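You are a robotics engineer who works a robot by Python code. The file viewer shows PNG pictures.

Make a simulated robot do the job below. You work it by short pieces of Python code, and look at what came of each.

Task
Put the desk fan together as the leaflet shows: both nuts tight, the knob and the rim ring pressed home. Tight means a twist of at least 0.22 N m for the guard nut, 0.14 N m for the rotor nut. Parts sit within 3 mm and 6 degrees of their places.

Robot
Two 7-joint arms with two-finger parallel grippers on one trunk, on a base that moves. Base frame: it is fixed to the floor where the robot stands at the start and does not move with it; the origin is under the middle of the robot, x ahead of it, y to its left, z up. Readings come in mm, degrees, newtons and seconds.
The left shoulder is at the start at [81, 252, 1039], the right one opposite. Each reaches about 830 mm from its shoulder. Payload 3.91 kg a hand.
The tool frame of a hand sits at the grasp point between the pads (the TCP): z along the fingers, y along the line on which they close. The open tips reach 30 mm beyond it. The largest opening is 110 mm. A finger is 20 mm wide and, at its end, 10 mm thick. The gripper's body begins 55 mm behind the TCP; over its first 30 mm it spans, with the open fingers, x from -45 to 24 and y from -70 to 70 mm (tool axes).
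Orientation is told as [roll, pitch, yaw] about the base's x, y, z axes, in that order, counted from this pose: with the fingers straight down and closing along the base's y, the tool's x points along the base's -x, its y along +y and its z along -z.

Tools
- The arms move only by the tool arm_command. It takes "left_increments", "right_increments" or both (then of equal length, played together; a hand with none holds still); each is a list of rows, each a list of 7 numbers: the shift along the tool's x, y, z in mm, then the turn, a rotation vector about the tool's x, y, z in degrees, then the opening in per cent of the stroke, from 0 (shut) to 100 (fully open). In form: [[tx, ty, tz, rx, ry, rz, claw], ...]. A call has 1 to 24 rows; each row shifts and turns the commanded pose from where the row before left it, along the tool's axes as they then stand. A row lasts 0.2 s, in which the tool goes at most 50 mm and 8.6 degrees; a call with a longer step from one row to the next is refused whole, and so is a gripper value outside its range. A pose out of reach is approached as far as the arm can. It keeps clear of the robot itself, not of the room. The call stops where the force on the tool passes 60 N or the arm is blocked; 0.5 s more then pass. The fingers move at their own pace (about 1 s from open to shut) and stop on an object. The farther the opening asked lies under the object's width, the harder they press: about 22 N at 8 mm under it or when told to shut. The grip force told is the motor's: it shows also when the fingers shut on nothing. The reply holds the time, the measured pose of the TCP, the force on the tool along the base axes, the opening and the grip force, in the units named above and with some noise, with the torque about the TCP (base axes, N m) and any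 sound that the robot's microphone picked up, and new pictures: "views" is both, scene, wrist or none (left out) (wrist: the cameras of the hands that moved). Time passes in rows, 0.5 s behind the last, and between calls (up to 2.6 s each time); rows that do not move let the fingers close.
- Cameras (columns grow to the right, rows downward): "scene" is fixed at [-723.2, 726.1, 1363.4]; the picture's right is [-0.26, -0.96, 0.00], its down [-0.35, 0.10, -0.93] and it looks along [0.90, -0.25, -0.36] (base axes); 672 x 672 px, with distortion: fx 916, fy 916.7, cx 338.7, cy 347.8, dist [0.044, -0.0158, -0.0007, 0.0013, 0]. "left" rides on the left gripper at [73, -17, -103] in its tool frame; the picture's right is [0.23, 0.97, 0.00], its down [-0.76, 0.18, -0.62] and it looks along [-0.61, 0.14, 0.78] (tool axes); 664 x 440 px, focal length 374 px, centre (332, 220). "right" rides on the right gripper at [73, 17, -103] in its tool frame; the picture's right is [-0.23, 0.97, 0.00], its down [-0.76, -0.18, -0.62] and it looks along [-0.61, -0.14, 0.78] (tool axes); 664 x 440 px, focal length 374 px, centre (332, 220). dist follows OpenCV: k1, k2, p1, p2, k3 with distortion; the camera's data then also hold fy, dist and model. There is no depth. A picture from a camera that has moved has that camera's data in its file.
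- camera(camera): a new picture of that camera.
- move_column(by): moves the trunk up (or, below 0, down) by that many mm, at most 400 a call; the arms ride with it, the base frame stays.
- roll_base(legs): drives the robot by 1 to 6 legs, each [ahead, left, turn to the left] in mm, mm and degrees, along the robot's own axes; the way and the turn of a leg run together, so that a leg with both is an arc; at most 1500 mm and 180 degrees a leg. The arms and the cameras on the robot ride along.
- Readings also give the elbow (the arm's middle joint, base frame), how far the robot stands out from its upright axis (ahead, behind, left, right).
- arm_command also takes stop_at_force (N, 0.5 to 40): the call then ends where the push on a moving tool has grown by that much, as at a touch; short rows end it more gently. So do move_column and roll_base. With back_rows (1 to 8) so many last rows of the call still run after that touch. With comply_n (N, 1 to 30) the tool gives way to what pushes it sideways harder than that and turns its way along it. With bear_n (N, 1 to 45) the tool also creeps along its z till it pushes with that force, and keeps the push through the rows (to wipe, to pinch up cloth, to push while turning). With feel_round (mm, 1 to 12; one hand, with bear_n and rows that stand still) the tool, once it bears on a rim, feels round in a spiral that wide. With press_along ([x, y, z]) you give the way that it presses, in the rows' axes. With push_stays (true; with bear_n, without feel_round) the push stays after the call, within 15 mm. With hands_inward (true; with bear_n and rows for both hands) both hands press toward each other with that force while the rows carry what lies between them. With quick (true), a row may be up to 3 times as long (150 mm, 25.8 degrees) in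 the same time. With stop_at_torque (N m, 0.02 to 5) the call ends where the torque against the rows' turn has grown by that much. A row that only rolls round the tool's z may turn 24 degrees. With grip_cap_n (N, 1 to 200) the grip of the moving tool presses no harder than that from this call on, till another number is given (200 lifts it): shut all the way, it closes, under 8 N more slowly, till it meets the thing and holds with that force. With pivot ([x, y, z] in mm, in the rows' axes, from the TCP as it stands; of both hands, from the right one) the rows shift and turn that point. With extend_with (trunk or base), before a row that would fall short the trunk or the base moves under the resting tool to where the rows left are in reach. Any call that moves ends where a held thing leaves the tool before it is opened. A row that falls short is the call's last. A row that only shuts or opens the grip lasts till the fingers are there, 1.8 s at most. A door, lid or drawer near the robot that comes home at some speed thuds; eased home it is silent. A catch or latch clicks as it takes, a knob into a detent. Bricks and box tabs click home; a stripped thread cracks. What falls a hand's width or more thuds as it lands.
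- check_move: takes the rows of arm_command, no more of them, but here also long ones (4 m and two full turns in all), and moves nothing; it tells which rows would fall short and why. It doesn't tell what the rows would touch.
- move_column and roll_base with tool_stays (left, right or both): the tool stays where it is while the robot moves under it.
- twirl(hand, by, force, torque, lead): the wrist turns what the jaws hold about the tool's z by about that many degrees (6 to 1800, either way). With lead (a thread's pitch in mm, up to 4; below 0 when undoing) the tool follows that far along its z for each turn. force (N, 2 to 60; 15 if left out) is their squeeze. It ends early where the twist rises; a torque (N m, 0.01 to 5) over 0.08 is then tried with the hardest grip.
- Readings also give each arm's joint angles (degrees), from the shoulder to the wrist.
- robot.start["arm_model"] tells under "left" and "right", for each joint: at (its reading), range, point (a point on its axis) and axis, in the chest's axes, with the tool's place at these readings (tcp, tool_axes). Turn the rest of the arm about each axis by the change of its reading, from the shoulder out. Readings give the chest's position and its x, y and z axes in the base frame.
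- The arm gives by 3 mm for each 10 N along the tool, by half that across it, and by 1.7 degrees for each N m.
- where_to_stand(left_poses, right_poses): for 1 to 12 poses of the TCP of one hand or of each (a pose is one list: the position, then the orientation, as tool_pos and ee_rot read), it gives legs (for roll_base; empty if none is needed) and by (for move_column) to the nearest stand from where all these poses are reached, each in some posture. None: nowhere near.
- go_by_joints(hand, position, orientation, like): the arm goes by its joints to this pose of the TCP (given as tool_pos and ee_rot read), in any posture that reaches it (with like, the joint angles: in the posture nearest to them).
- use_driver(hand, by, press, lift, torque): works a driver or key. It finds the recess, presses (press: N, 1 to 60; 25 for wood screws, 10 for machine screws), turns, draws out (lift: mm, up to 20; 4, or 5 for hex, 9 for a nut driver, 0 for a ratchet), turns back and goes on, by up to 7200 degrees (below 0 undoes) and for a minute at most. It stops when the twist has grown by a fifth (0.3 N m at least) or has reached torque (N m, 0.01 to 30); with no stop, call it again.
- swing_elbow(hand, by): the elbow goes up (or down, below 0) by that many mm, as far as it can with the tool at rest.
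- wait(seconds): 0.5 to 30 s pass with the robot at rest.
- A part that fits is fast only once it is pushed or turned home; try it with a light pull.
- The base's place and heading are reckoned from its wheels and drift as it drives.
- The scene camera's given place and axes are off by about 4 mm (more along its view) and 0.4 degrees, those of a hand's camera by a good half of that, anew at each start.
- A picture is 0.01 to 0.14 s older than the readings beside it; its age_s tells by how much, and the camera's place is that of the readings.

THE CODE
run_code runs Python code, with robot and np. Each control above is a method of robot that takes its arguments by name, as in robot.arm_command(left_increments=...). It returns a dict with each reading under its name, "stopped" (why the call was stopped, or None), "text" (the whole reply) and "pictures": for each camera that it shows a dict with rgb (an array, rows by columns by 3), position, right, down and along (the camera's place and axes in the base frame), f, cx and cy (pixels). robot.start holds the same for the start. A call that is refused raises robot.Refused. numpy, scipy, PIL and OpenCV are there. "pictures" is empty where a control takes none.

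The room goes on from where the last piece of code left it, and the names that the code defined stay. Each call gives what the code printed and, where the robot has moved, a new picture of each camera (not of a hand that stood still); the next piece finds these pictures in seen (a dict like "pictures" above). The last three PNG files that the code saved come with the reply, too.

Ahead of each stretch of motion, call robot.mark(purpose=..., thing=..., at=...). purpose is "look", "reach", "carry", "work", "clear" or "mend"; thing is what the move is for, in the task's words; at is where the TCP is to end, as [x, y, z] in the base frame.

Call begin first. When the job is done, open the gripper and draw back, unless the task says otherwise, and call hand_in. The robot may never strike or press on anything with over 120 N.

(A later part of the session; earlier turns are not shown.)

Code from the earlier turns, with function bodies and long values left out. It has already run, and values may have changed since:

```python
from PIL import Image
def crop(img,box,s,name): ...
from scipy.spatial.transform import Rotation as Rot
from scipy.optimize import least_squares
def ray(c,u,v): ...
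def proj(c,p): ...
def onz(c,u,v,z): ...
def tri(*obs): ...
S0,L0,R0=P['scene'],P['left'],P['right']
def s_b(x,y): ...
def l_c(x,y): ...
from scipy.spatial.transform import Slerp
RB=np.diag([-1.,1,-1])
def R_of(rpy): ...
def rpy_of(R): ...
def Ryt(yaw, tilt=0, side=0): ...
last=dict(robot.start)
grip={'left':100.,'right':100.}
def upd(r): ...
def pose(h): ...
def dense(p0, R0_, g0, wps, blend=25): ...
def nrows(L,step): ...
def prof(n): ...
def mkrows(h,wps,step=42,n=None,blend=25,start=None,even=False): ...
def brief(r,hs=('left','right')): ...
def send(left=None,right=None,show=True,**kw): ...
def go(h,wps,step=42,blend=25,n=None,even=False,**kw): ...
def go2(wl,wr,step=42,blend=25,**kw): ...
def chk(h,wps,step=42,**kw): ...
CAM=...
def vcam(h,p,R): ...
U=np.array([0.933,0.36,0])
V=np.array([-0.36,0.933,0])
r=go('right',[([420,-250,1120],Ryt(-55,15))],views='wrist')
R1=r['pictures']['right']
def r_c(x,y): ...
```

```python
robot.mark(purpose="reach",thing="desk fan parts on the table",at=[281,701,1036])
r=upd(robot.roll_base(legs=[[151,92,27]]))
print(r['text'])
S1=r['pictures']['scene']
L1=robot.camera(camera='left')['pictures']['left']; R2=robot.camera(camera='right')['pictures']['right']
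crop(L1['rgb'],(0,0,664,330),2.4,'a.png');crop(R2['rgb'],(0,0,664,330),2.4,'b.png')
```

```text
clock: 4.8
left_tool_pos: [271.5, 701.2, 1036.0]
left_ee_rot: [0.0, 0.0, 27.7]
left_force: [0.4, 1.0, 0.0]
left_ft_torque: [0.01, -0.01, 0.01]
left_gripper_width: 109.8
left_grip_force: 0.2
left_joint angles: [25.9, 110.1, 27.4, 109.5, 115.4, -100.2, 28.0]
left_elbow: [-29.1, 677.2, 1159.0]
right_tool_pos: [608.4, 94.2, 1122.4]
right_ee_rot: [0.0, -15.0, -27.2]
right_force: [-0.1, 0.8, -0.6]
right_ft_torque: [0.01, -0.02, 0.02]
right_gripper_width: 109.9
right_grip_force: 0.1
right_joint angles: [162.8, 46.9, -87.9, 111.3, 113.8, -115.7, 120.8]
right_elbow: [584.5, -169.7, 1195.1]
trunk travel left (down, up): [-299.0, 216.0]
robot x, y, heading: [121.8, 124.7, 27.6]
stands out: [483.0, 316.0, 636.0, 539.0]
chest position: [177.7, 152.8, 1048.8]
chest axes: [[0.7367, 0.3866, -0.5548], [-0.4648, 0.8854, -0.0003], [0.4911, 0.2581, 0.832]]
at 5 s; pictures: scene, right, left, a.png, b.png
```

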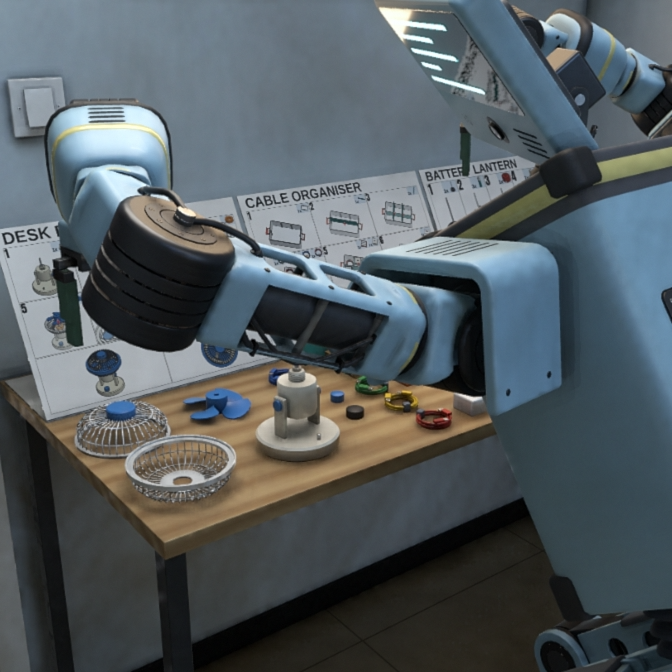

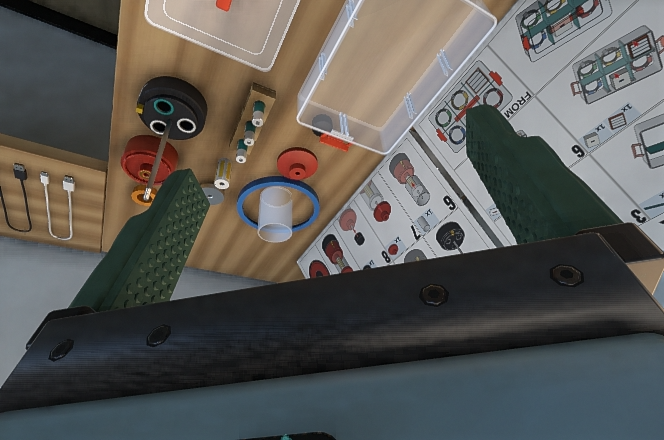

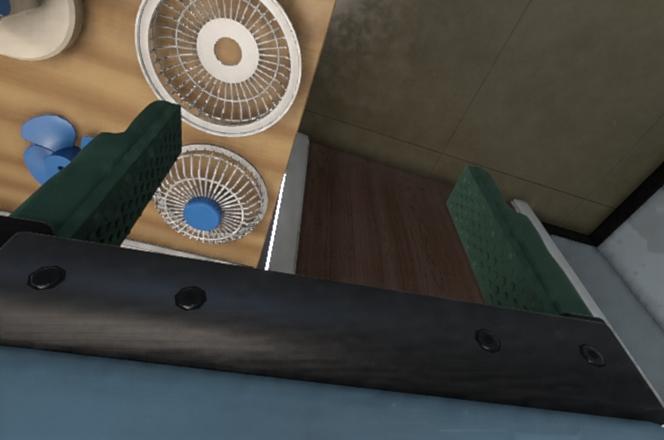

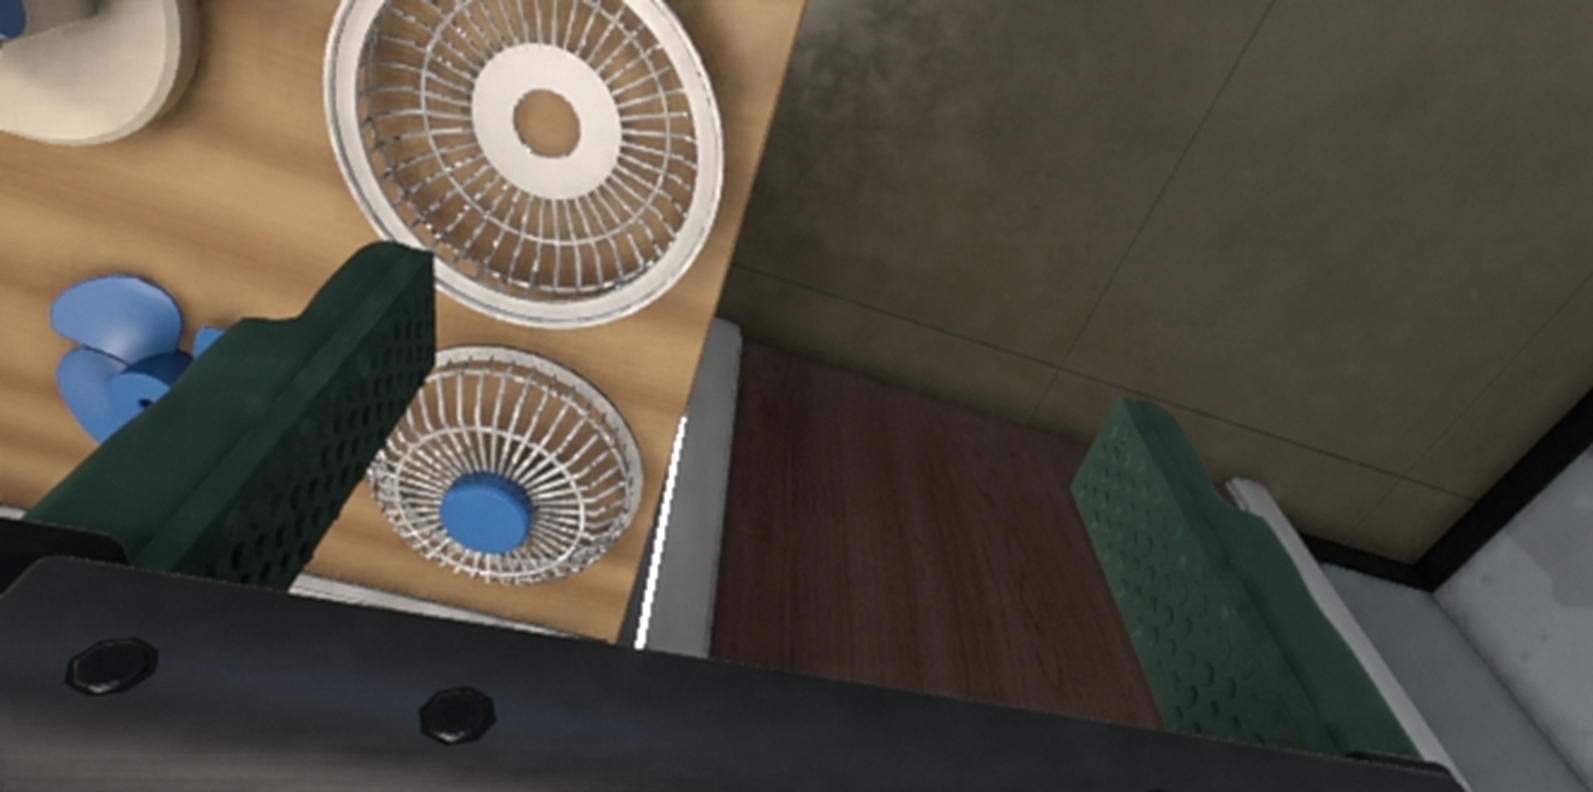

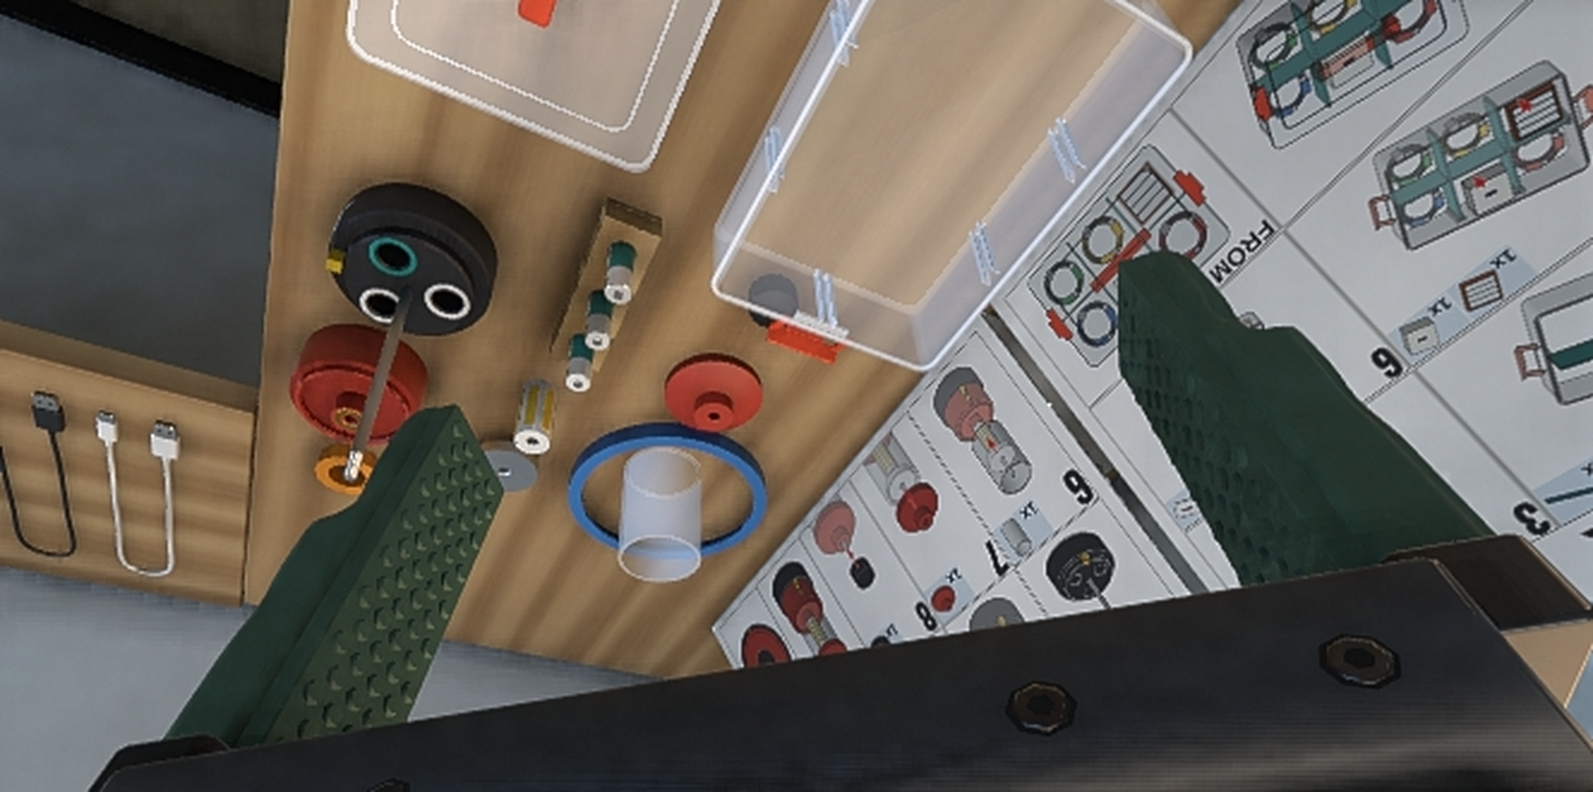

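```python
AM=robot.start['arm_model']
def fk(h,q,full=False):
    m=AM[h]; R=np.eye(3); t=np.zeros(3); pts=[]
    for i in range(7):
        a=np.array(m['axis'][i]);a=a/np.linalg.norm(a); p=np.array(m['point'][i]); pts.append(R@p+t)
        Ri=Rot.from_rotvec(a*np.radians(q[i]-m['at'][i])).as_matrix()
        t=t+R@(p-Ri@p); R=R@Ri
    C=np.array(last['chest axes']).T; c=np.array(last['chest position'])
    p=c+C@(R@np.array(m['tcp'])+t); Rt=C@R@np.array(m['tool_axes']).T
    return (p,Rt,[c+C@x for x in pts]) if full else (p,Rt)
for h in('left','right'):
    p,R,pts=fk(h,last[h+'_joint angles'],True); print(h,p,rpy_of(R),pts[1],pts[3],pts[5])
def ik(h,p,R,q0=None):
    q0=np.array(q0 if q0 is not None else last[h+'_joint angles'],float); rg=np.array(AM[h]['range'])
    q0=np.clip(q0,rg[:,0]+.5,rg[:,1]-.5)
    def f(q):
        a,B=fk(h,q); return np.r_[a-p,3*Rot.from_matrix(B.T@R).as_rotvec(degrees=True),0.003*(q-q0)]
    s=least_squares(f,q0,bounds=(rg[:,0],rg[:,1])); return s.x,np.linalg.norm(s.fun[:6])
def tipat(p,R,off): return np.array(p,float)-R@np.array(off,float)
for h,yaw in [('left',29),('left',45),('right',29),('right',45)]:
    R=Ryt(yaw,30); k=tipat([561,376,759],R,[3,0,25]); pin=tipat([394.5,447.8,782],R,[3,0,25])
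    print(h,yaw,ik(h,k,R),ik(h,pin,R))
    chk(h,[(k+[0,0,170],R),(k,R),(k+[-40,-20,60],R),(pin+[0,-40,40],R),(pin,R)],step=60)
```

```text
left [ 271.   702.1 1037. ] [ 0.1 -0.  27.7] [  75.3  383.7 1037.6] [ -29.1  676.5 1160.1] [ 271.1  701.9 1227. ]
right [ 608.5   95.5 1121.5] [  0.  -15.1 -27.3] [ 309.6  -62.6 1037.8] [ 583.6 -170.  1195.9] [ 564.5  118.2 1305. ]
left 29 (array([-66. , 147. ,  83.3, 121.9,  45.6, -71.8,  94.2]), np.float64(58.49737914141434)) (array([-66. , 137.7,  83.1, 144. ,  48.6, -96.2, 103.1]), np.float64(13.945463405953944))
20 rows: left hand would fall short: row 9, 10, 11, 12, 13, 14, 15, 16, 17, 18, 19, 20 (row 9: joint 2 at its end (1 is at the shoulder); short by 33.0 mm and 2.0 degrees; the last pose is in reach with the trunk moved by 50.0 mm; with extend_with the robot looks for a place from which the rows are in reach)
left 45 (array([-66. , 147. ,  84.1, 122. ,  47.1, -75.4, 107.6]), np.float64(77.51910513887806)) (array([-57.2, 144.3,  74. , 144. ,  52.4, -99.3, 126.8]), np.float64(1.1114219864276023))
20 rows: left hand would fall short: row 9, 10, 11, 12, 13, 14, 15, 16, 17, 18, 19, 20 (row 9: joint 2 at its end (1 is at the shoulder); short by 53.0 mm and 4.0 degrees; the last pose is in reach with the trunk moved by 50.0 mm; with extend_with the robot looks for a place from which the rows are in reach)
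right 29 (array([ 128.9,    8. , -111.1,  107.1,   58.1,  -75.3,  106.6]), np.float64(0.0002445900152724413)) (array([ 133.7,  -19.5, -107.7,   98.3,   69.3,  -82. ,  121. ]), np.float64(0.00021022652693973486))
17 rows: right hand would fall short: row 15 (row 15: the arm would meet the robot's body; short by 10.0 mm and 0.0 degrees; another posture of the arm reaches the last pose; with extend_with the robot looks for a place from which the rows are in reach)
right 45 (array([ 128.4,   13.3, -111. ,  110.3,   55.2,  -67.3,   91.5]), np.float64(0.0002818945647366472)) (array([ 133. ,  -14.4, -107.6,  104. ,   63.7,  -76. ,  108.5]), np.float64(0.00021882328861858619))
19 rows: every row is in reach
at 5 s; pictures: scene
```

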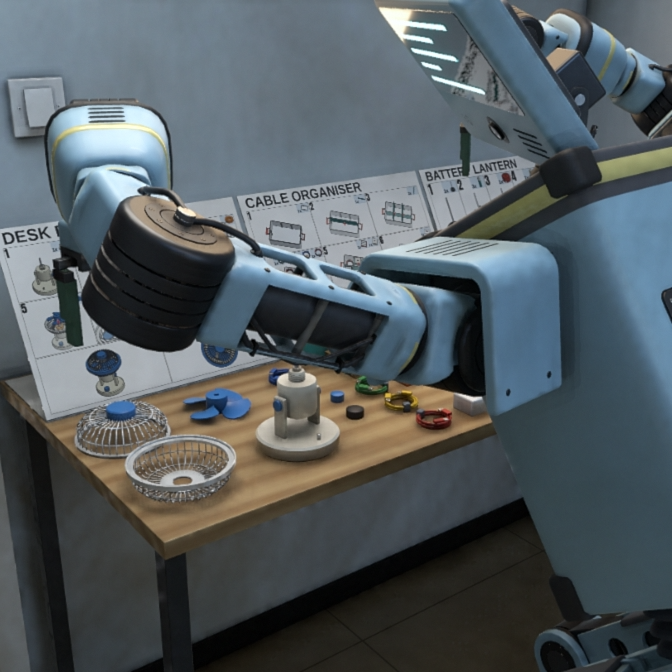

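```python
QN=[130,40,-110,110,60,-80,90]
def t(h,name,p,R,q0=QN):
    q,e=ik(h,np.array(p,float),R,q0); el=fk(h,q,True)[2][3]; print(h,name,q,round(e,1),'elbow',el); return q
for z in (880,920,1020):
    for yaw in (30,75,120): t('right',f'fan z{z} yaw{yaw}',[434,470,z],Ryt(yaw))
t('right','nut',[716,-399,785],Ryt(-20)); t('right','ring',[835,-230,785],Ryt(-100));t('right','ring',[835,-230,785],Ryt(80));t('right','ring up',[835,-230,1000],Ryt(80))
t('right','black',[497,365,785],Ryt(60))
for z in (880,920,1020): t('left',f'fan z{z}',[434,470,z],Ryt(20))
t('left','rotor',[578,567,790],Ryt(20));t('left','fguard',[517,712,820],Ryt(20));t('left','rguard',[385,568,800],Ryt(20));t('left','rguard',[335,720,800],Ryt(20));t('left','rguard',[435,670,800],Ryt(110))
for yaw in (45,55,65):
    R=Ryt(yaw,30); t('left','knob',tipat([561,376,759],R,[3,0,25]),R); t('left','pin',tipat([394.5,447.8,782],R,[3,0,25]),R)
crop(S1['rgb'],(190,180,300,290),8,'a.png')
```

```text
right fan z880 yaw30 [126.9 -13.7 -87.8  73.9  92.6 -92.2  85.4] 0.0 elbow [ 538.7  179.9 1056.7]
right fan z880 yaw75 [126.6 -13.8 -87.5  73.8  92.2 -92.5  40.4] 0.0 elbow [ 538.7  180.  1055.2]
right fan z880 yaw120 [126.4 -13.8 -87.2  73.8  91.9 -92.8  -4.6] 0.0 elbow [ 538.6  180.2 1054.1]
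right fan z920 yaw30 [130.9 -14.1 -85.1  72.5  95.7 -95.1  84.9] 0.0 elbow [ 535.5  180.  1079.7]
right fan z920 yaw75 [130.2 -14.1 -84.3  72.5  94.9 -95.8  39.9] 0.0 elbow [ 535.6  180.5 1076.7]
right fan z920 yaw120 [129.8 -14.2 -83.8  72.5  94.2 -96.2  -5.1] 0.0 elbow [ 535.6  180.8 1074.4]
right fan z1020 yaw30 [ 140.8  -16.1  -78.4   64.5  102.2 -102.9   81.4] 0.0 elbow [ 515.6  181.8 1135.2]
right fan z1020 yaw75 [ 139.7  -16.4  -76.8   64.5  100.5 -104.1   36.6] 0.0 elbow [ 516.   183.4 1130. ]
right fan z1020 yaw120 [ 138.8  -16.6  -75.6   64.5   99.2 -105.    -8.2] 0.0 elbow [ 516.3  184.7 1126. ]
right nut [ 134.4  105.4 -107.8   79.3   88.6  -82.2   22.1] 0.0 elbow [ 410.9 -380.4 1017.7]
right ring [ 127.2   78.8 -106.1   71.4   94.8  -78.2  119.7] 0.0 elbow [ 541.2 -303.4 1035.3]
right ring [ 126.    78.8 -104.6   71.3   94.5  -78.5  -60.3] 0.0 elbow [ 541.2 -303.4 1034.1]
right ring up [ 149.1   74.4  -95.7   65.    88.1 -110.   -62.4] 0.0 elbow [ 550.5 -289.  1086. ]
right black [120.9   7.3 -97.6  96.5  86.3 -82.4  57.4] 0.0 elbow [ 610.5   81.2 1017.7]
left fan z880 [134.4  42.5 -96.4 120.5  97.2 -86.7  69.7] 0.0 elbow [ 212.7  684.8 1083.7]
left fan z920 [137.7  42.3 -93.  119.3 102.1 -90.6  69. ] 0.0 elbow [ 210.5  682.7 1100.5]
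left fan z1020 [ 145.5   40.2  -85.3  112.2  112.9 -100.7   67.2] 0.0 elbow [ 210.1  671.2 1141.7]
left rotor [121.3  29.1 -96.2  77.1  89.6 -82.3  40.5] 0.0 elbow [ 282.3  645.5 1021.4]
left fguard [124.2  43.6 -96.   72.8  92.  -84.8  21.4] 0.0 elbow [ 210.3  689.4 1036.9]
left rguard [ 130.2   59.5 -106.7  122.    86.9  -78.8   54.6] 0.0 elbow [ 120.3  714.5 1051.1]
left rguard [ 131.1   74.9 -107.   107.4   88.9  -80.    24.7] 0.0 elbow [  31.1  714.8 1043.7]
left rguard [ 127.4   57.2 -103.1   98.9   90.4  -79.9  123.7] 0.0 elbow [ 134.1  712.6 1043.9]
left knob [ 122.5   11.  -104.6  107.    57.2  -89.5  117.6] 0.0 elbow [ 352.8  569.2 1023. ]
left pin [ 136.6   30.9 -119.1  144.    55.9  -88.5  134.6] 1.1 elbow [ 267.2  652.1 1090.4]
left knob [ 122.     8.3 -104.   103.2   60.2  -93.7  125.2] 0.0 elbow [ 361.5  555.4 1020.6]
left pin [ 124.4   32.  -106.8  141.5   57.3 -101.8  137.7] 0.0 elbow [ 268.   656.7 1032.7]
left knob [ 121.6    5.7 -103.4   98.9   63.4  -97.2  132.4] 0.0 elbow [ 368.8  542.2 1018.3]
left pin [ 124.5   29.2 -106.2  138.3   62.5 -104.4  146.9] 0.0 elbow [ 281.4  646.7 1033.8]
at 5 s; pictures: a.png
```

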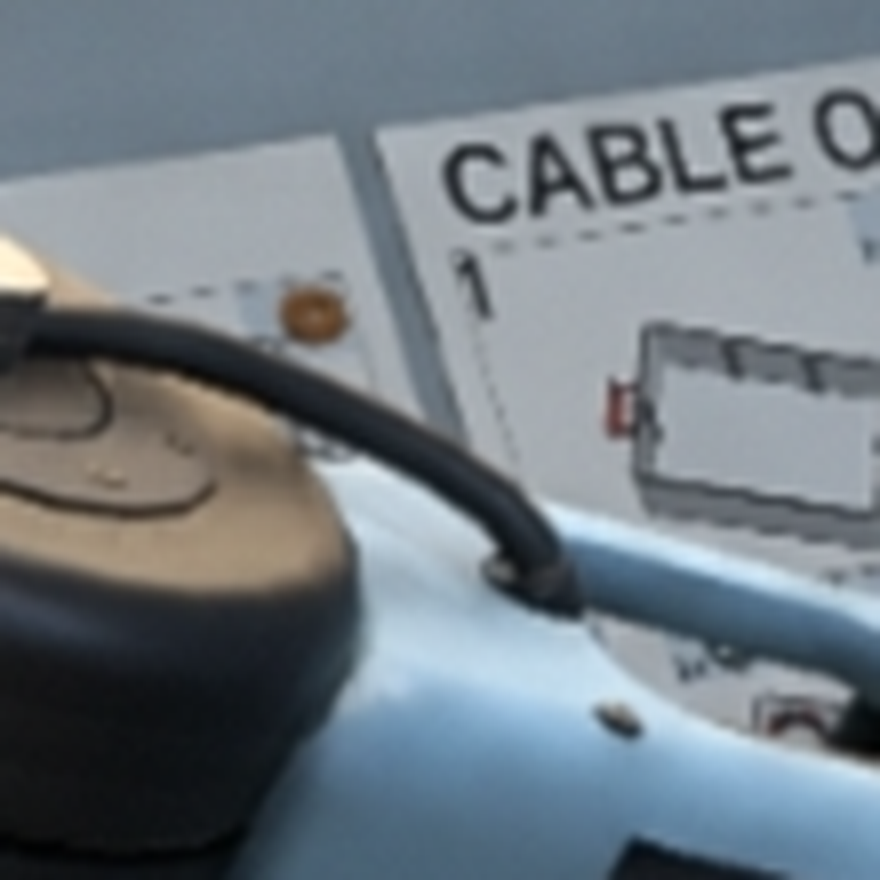

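```python
pts={'knob':[561,376,766],'black':[497,365,767],'pin':[394.5,447.8,784],'shaft':[434,470,905],'motor':[434,470,865],'rotor':[578,567,779]}
def sim(h,p,R,pts=pts):
    c=vcam(h,p,R); print('cam',c['position'],{k:np.round(proj(c,v)[0]).tolist() for k,v in pts.items()})
sim('right',[490,300,960],Ryt(50,5)); sim('right',[480,300,940],Ryt(50,10));sim('right',[480,320,930],Ryt(50,15))
R=Ryt(50,30);k=tipat([561,376,759],R,[3,0,25]);pin=tipat([394.5,447.8,782],R,[3,0,25])
sim('right',k-R[:,2]*70,R);sim('right',k,R);sim('right',pin+[0,0,30],R);sim('right',pin,R)
chk('right',[([490,300,960],Ryt(50,5))])
```

```text
cam [ 424.5  248.3 1056.2] {'knob': [348.0, 148.0], 'black': [387.0, 86.0], 'pin': [574.0, 51.0], 'shaft': [634.0, 213.0], 'motor': [596.0, 170.0], 'rotor': [472.0, 251.0]}
cam [ 409.3  242.2 1028.8] {'knob': [338.0, 148.0], 'black': [378.0, 86.0], 'pin': [576.0, 51.0], 'shaft': [630.0, 233.0], 'motor': [593.0, 183.0], 'rotor': [465.0, 246.0]}
cam [ 404.5  256.5 1010.6] {'knob': [315.0, 124.0], 'black': [355.0, 56.0], 'pin': [570.0, 16.0], 'shaft': [618.0, 220.0], 'motor': [582.0, 164.0], 'rotor': [451.0, 223.0]}
cam [445.4 264.7 895.5] {'knob': [332.0, 105.0], 'black': [413.0, 2.0], 'pin': [844.0, -76.0], 'shaft': [884.0, 338.0], 'motor': [806.0, 218.0], 'rotor': [495.0, 204.0]}
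cam [467.9 291.5 834.9] {'knob': [332.0, 175.0], 'black': [462.0, 51.0], 'pin': [1288.0, -73.0], 'shaft': [1394.0, 725.0], 'motor': [1157.0, 437.0], 'rotor': [528.0, 262.0]}
cam [301.4 363.3 887.9] {'knob': [69.0, 193.0], 'black': [58.0, 136.0], 'pin': [323.0, 101.0], 'shaft': [339.0, 417.0], 'motor': [328.0, 316.0], 'rotor': [305.0, 251.0]}
cam [301.4 363.3 857.9] {'knob': [62.0, 238.0], 'black': [48.0, 191.0], 'pin': [331.0, 164.0], 'shaft': [348.0, 507.0], 'motor': [336.0, 390.0], 'rotor': [308.0, 282.0]}
14 rows: every row is in reach
at 5 s; pictures: scene
```

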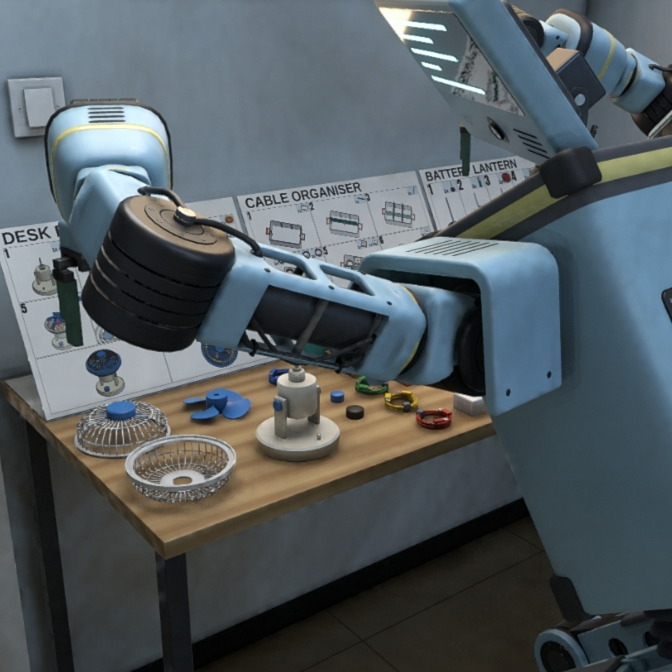

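```python
robot.mark(purpose="reach",thing="knob",at=[551,364,782])
r=go('right',[([490,305,950],Ryt(50,7),42)],views='wrist')
R3=r['pictures']['right']
crop(R3['rgb'],(200,0,664,300),3.2,'a.png')
print({k:np.round(proj(R3,v)[0]).tolist() for k,v in pts.items()})
```

```text
t 8.1 stopped: None
  right pos [491.9, 304.4, 948.5] rot [-0.3, -7.1, 49.7] F [0.6, -0.2, 0.1] T [0.01, 0.02, -0.01] w 47.1 gf 0.1 
     q [138.0, 18.2, -86.4, 113.8, 98.8, -90.1, 74.2] elbow [622.4, 15.9, 1118.9]
  >> right joints allow a turn about the tool's z of: [100.0, -240.0]
{'knob': [347.0, 143.0], 'black': [388.0, 79.0], 'pin': [585.0, 41.0], 'shaft': [646.0, 215.0], 'motor': [606.0, 169.0], 'rotor': [474.0, 247.0]}
at 8 s; pictures: scene, right, a.png
```

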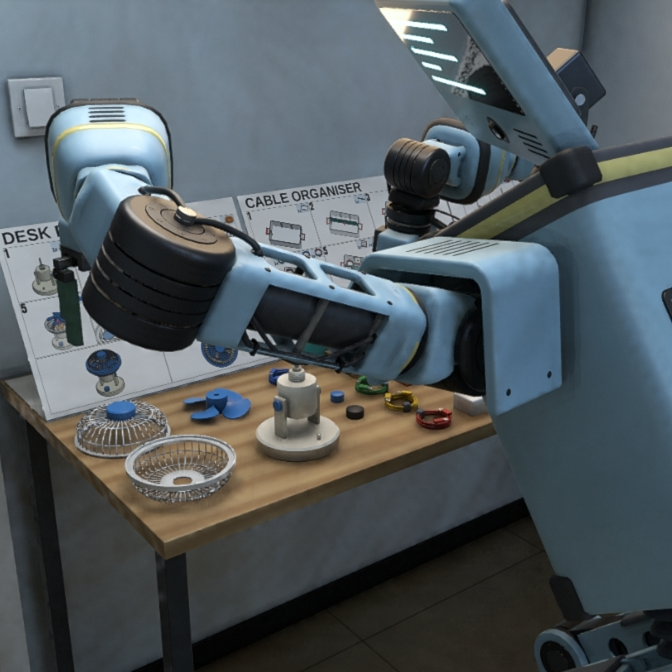

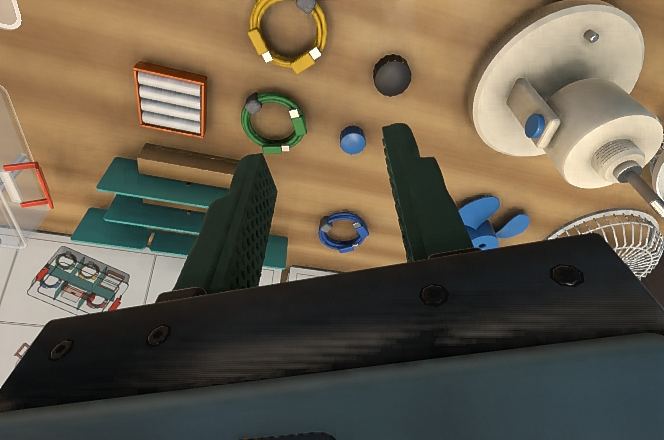

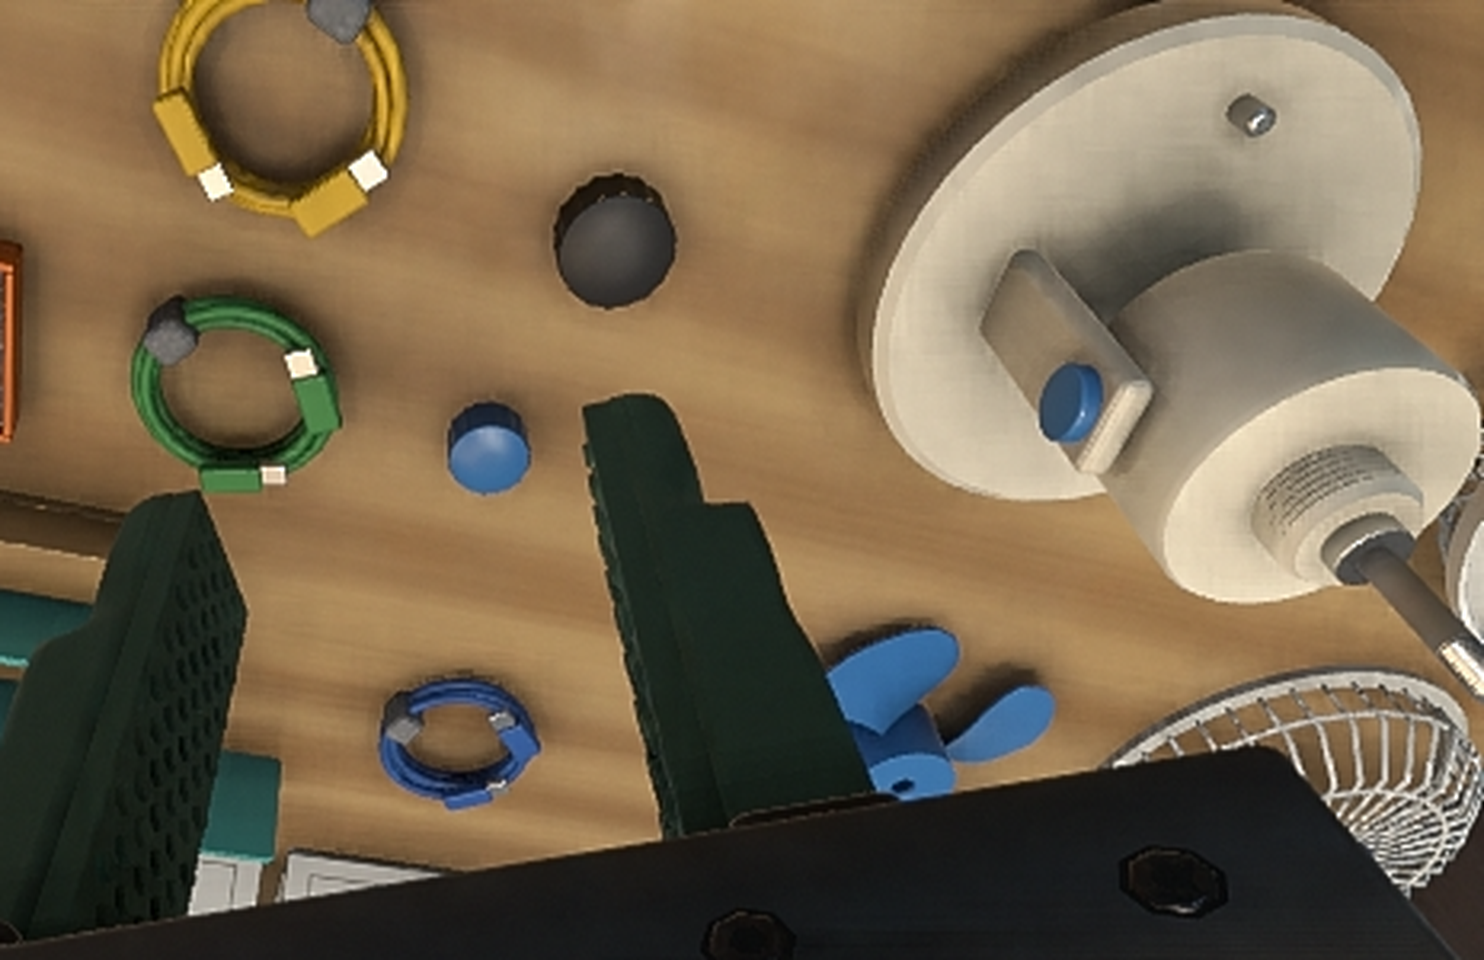

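```python
kn=onz(R3,352.3,142.9,766); print(kn, onz(R3,200+617/3.2-.5,255/3.2-.5,767), onz(R3,200+1260/3.2-.5,121/3.2-.5,784))
RK=Ryt(50,30); k=tipat([kn[0],kn[1],759],RK,[3,0,25])
r=go('right',[(k-RK[:,2]*55+[0,0,10],RK,42)],views='wrist')
R4=r['pictures']['right']
crop(R4['rgb'],(200,0,664,300),3.2,'a.png')
```

```text
[558.1 379.7 766. ] [495. 368. 767.] [389.8 449.8 784. ]
t 9.5 stopped: None
  right pos [532.9, 351.7, 840.3] rot [0.1, -29.9, 50.2] F [0.2, 0.0, 0.2] T [0.05, 0.03, 0.0] w 47.1 gf 0.1 
     q [127.2, 18.2, -100.6, 118.2, 58.7, -74.9, 83.8] elbow [631.4, 19.5, 1055.3]
  >> right joints allow a turn about the tool's z of: [130.0, -280.0]
at 10 s; pictures: scene, right, a.png
```

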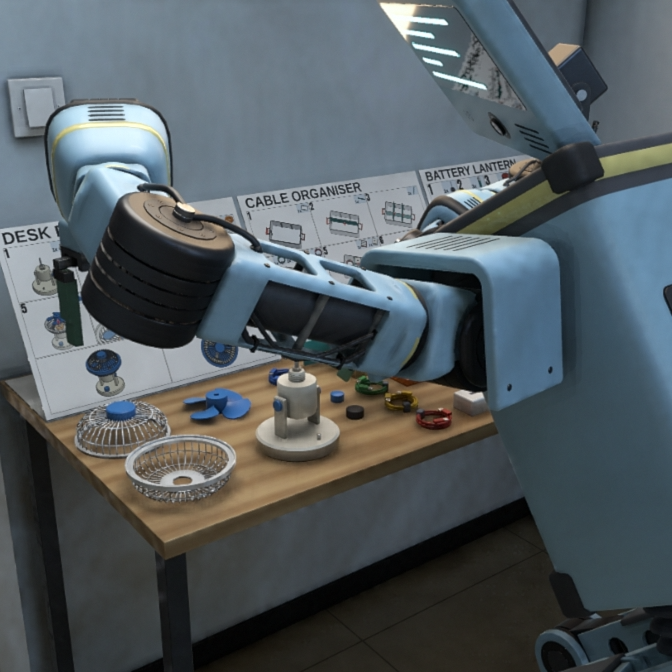

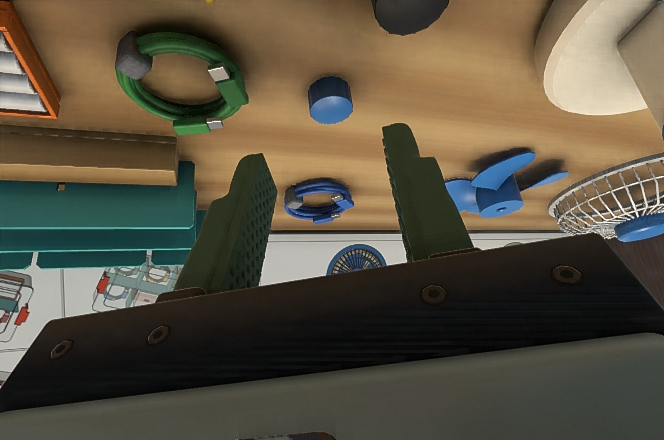

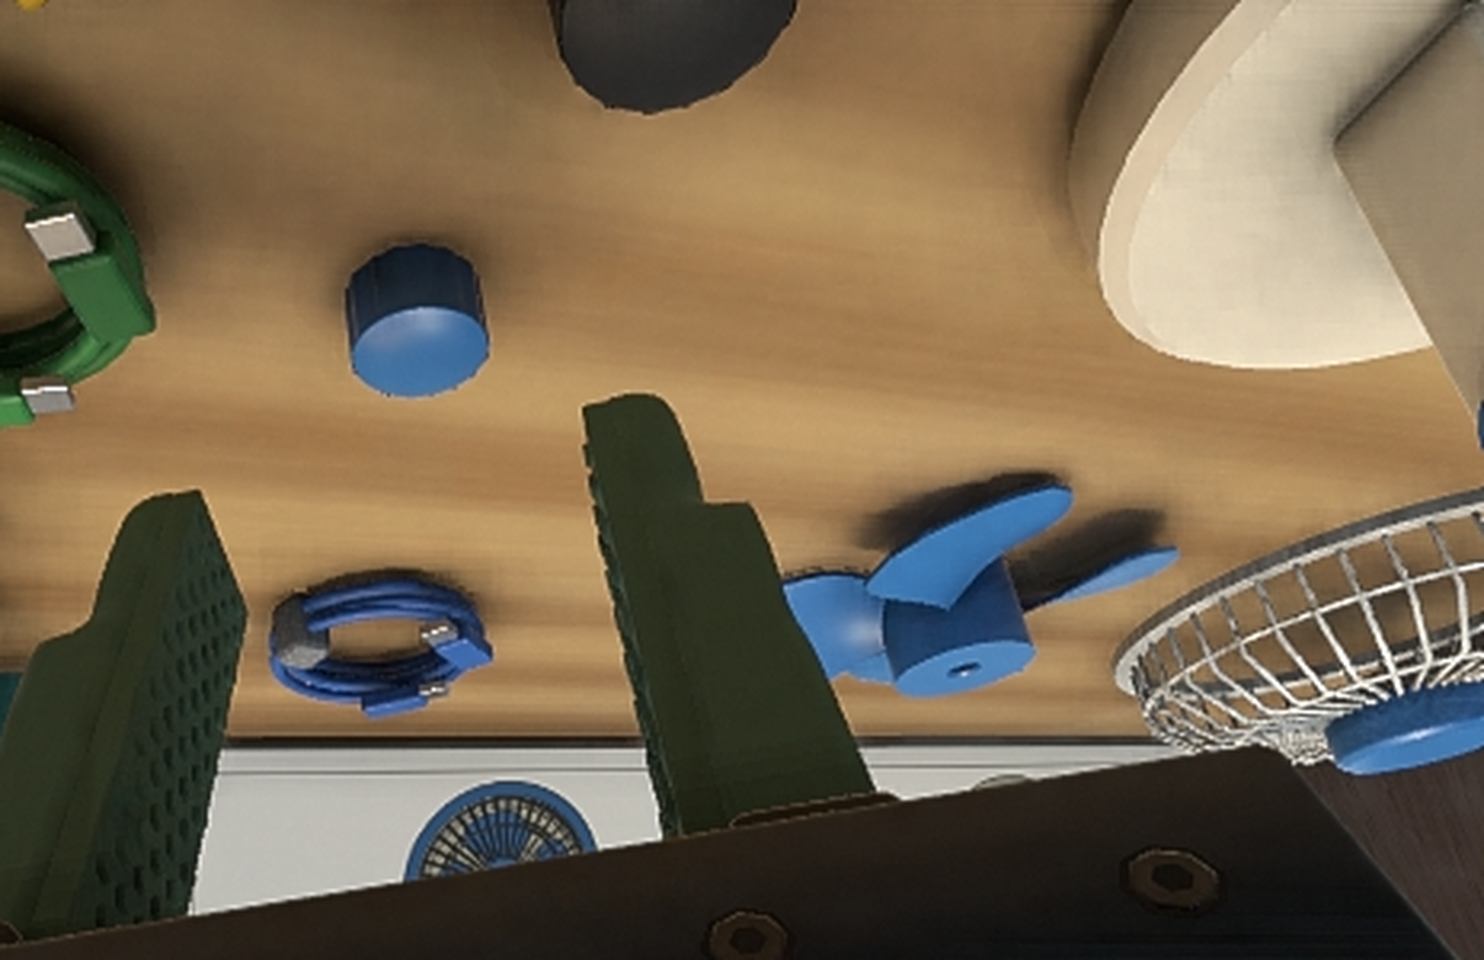

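```python
from PIL import ImageDraw
from scipy.ndimage import map_coordinates, gaussian_filter
def circ(c,r,a=None,n=(0,0,1)):
    a=np.linspace(0,360,73) if a is None else np.asarray(a); a=np.radians(a)
    n=np.array(n,float);n/=np.linalg.norm(n); e1=np.array([1.,0,0]);e1=e1-n*(e1@n);e1/=np.linalg.norm(e1);e2=np.cross(n,e1)
    return np.array(c,float)+r*(np.cos(a)[:,None]*e1+np.sin(a)[:,None]*e2)
def show(c,box,s,name,curves=(),dots=(),gamma=1,pix=()):
    img=c['rgb'] if gamma==1 else (255*(c['rgb']/255.)**gamma).astype(np.uint8)
    im=Image.fromarray(img).crop(box); im=im.resize((int(im.width*s),int(im.height*s)),Image.BICUBIC); d=ImageDraw.Draw(im)
    T=lambda q:[((x+.5-box[0])*s,(y+.5-box[1])*s) for x,y in q]
    cols=['red','lime','yellow','magenta','cyan','orange']
    for i,cv in enumerate(curves): d.line(T(proj(c,cv)),fill=cols[i%6],width=1)
    for i,p in enumerate(dots):
        x,y=T(proj(c,p))[0]; d.line([x-5,y,x+5,y],fill=cols[i%6]);d.line([x,y-5,x,y+5],fill=cols[i%6])
    for x,y in T(pix): d.ellipse([x-1.5,y-1.5,x+1.5,y+1.5],fill='yellow')
    im.save(name); return im
def edges(c,cen,r,ang,w=3,n=(0,0,1),sign=0,thr=6):
    img=gaussian_filter(c['rgb'].astype(float),(0.6,0.6,0)); ang=np.asarray(ang,float)
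    p=proj(c,circ(cen,r,ang,n)); tg=proj(c,circ(cen,r,ang+1,n))-proj(c,circ(cen,r,ang-1,n)); tg/=np.linalg.norm(tg,axis=1)[:,None]
    nr=np.stack([tg[:,1],-tg[:,0]],1); o=proj(c,circ(cen,r*1.02,ang,n))-p; nr*=np.sign((o*nr).sum(1))[:,None]
    s=np.arange(-w-.5,w+.51,0.125); out=[]
    for q,m in zip(p,nr):
        xy=q+s[:,None]*m
        if xy.min()<1 or xy[:,0].max()>img.shape[1]-2 or xy[:,1].max()>img.shape[0]-2: continue
        v=np.stack([map_coordinates(img[...,k],[xy[:,1],xy[:,0]],order=1) for k in range(3)],1)
        g=v[8:]-v[:-8]; g=np.linalg.norm(g,axis=1) if sign==0 else sign*g.sum(1)/1.73
        i=g.argmax()
        if g[i]>thr and 0<i<len(g)-1:
            lo,hi=max(0,i-6),min(len(g),i+7); ww=np.maximum(g[lo:hi]-0.7*g[i],0); out.append(q+m*(s[4:-4][lo:hi]@ww/ww.sum()))
    return np.array(out).reshape(-1,2)
def cres(c,px,cen,r,n=(0,0,1)):
    q=proj(c,circ(cen,r,np.arange(0,360.1,1),n)); a=q[:-1];b=q[1:]
    d=((px[:,None]-(a+b)[None]/2)**2).sum(2); i=d.argmin(1); tg=b[i]-a[i]; tg/=np.linalg.norm(tg,axis=1)[:,None]
    return (px-a[i])[:,0]*tg[:,1]-(px-a[i])[:,1]*tg[:,0]
def fitc(views,cen,r,w=3,fix={},it=3,sign=0):
    # views: list of (cam,angles)
    x=np.array([*cen,r],float); free=[i for i in range(4) if i not in fix]
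    for i,v in fix.items(): x[i]=v
    for k in range(it):
        E=[(c,edges(c,x[:3],x[3],a,w if k==0 else min(w,2),sign=sign)) for c,a in views]
        def f(y):
            z=x.copy();z[free]=y; return np.concatenate([cres(c,e,z[:3],z[3]) for c,e in E if len(e)])
        s=least_squares(f,x[free],loss='cauchy',f_scale=0.4,diff_step=1e-5); x[free]=s.x
    print('fit',np.round(x,2).tolist(),'n',[len(e) for c,e in E],'med px',round(float(np.median(np.abs(s.fun))),2)); return x,E
ALL=np.arange(0,360,5.)
p,e=tri((R3,352.3,142.9),(R4,200+420/3.2-.5,352/3.2-.5)); print(p,e)
x,E=fitc([(R3,ALL),(R4,ALL)],p,10.5)
xb,Eb=fitc([(R3,np.arange(170,290,5)),(R4,np.arange(160,300,5))],[x[0],x[1],x[2]-14],x[3],fix={0:x[0],1:x[1],3:x[3]})
p4,Q4=pose('right')
tips=[p4+Q4@np.array([a,b*47.1/2,30]) for a in(-10,10) for b in(-1,1)]
show(R4,(220,60,440,220),6,'a.png',[circ(x[:3],x[3]),circ(xb[:3],xb[3])],tips,gamma=.6)
print(R4['position'],p4,Q4.T@(R4['position']-p4))
```

```text
[553.4 375.2 775.6] [0.0, 0.0]
fit [553.93, 375.78, 775.53, 10.45] n [72, 70] med px 0.15
fit [553.93, 375.78, 763.92, 10.45] n [24, 28] med px 0.16
[446.5 272.5 893.2] [532.9 351.7 840.3] [  74.3   15.9 -103.7]
at 10 s; pictures: a.png
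```

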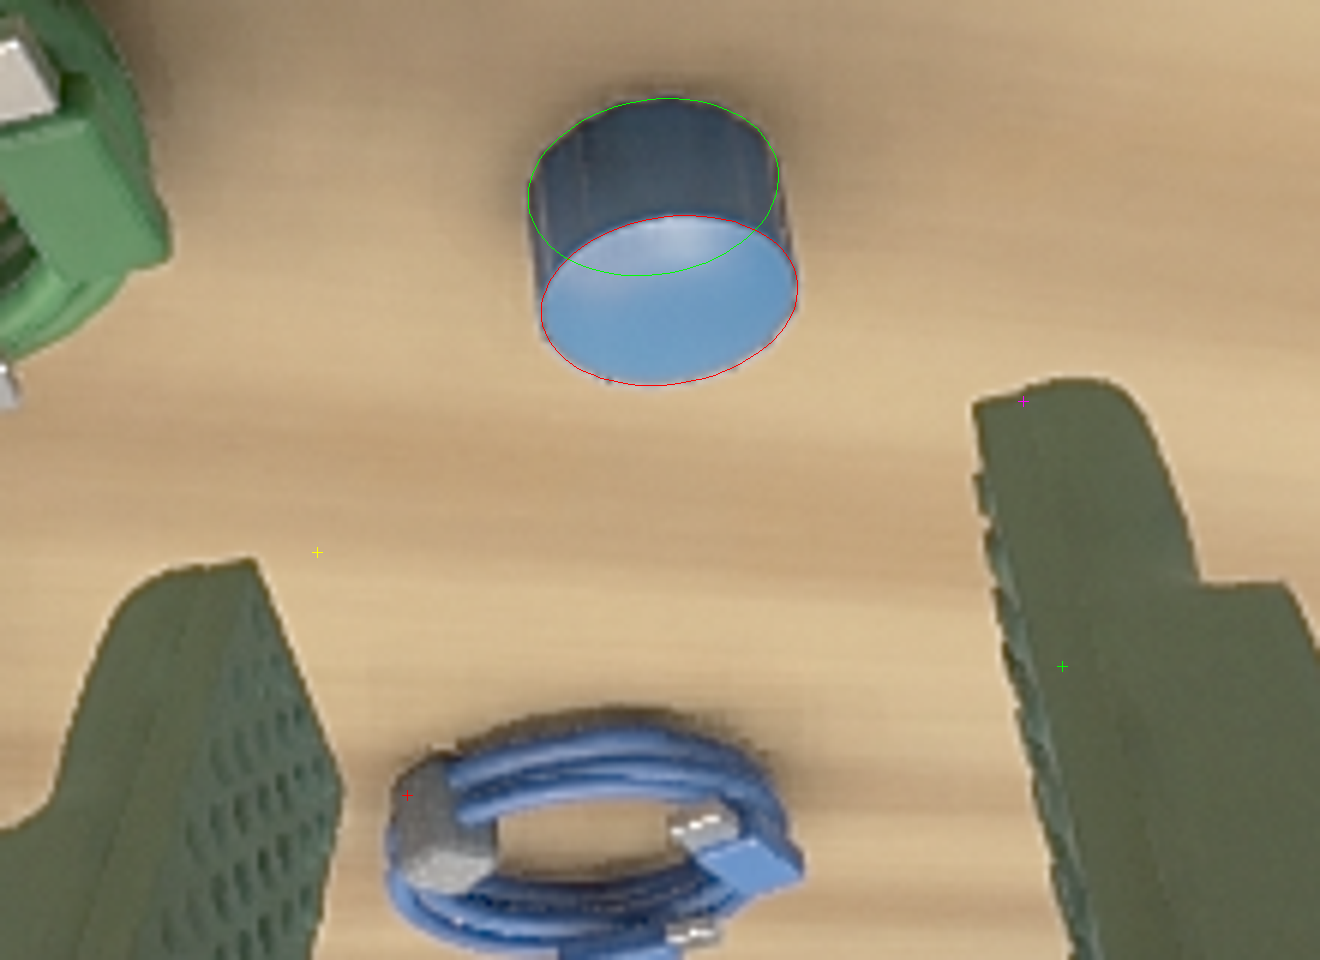

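```python
def tile(items,s,name,gamma=.55,size=(70,70),cols=4):
    W,H=size; rows=(len(items)+cols-1)//cols; out=Image.new('RGB',(int(W*s*min(cols,len(items))),int(H*s*rows)))
    for i,(c,x0,y0) in enumerate(items):
        im=Image.fromarray((255*(c['rgb']/255.)**gamma).astype(np.uint8)).crop((x0,y0,x0+W,y0+H)).resize((int(W*s),int(H*s)),Image.BICUBIC); d=ImageDraw.Draw(im)
        for g in range(-(x0%10),W,10):
            d.line([(g+.5)*s,0,(g+.5)*s,8],fill='red'); d.text(((g+.5)*s+2,8),str(x0+g),fill='red')
        for g in range(-(y0%10),H,10):
            d.line([0,(g+.5)*s,8,(g+.5)*s],fill='red'); d.text((9,(g+.5)*s),str(y0+g),fill='red')
        out.paste(im,(int(i%cols*W*s),int(i//cols*H*s)))
    out.save(name)
tile([(R1,160,150),(R2,440,90),(R4,230,140),(R4,360,110),(L1,140,90),(L1,430,150)],7,'a.png',size=(70,80),cols=3)
for c,q in((R4,last),(R0,robot.start)):
    Q=R_of(q['right_ee_rot']); print(np.round(Q.T@(c['position']-np.array(q['right_tool_pos'])),2).tolist(),[np.round(Q.T@c[k],4).tolist() for k in('right','down','along')])
```

```text
[74.32, 15.86, -103.73] [[-0.2278, 0.9737, -0.0001], [-0.7618, -0.1783, -0.6227], [-0.6063, -0.1418, 0.7825]]
[74.48, 15.2, -103.07] [[-0.2273, 0.9738, 0.0012], [-0.7602, -0.1768, -0.6251], [-0.6086, -0.1431, 0.7805]]
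at 10 s; pictures: a.png
```

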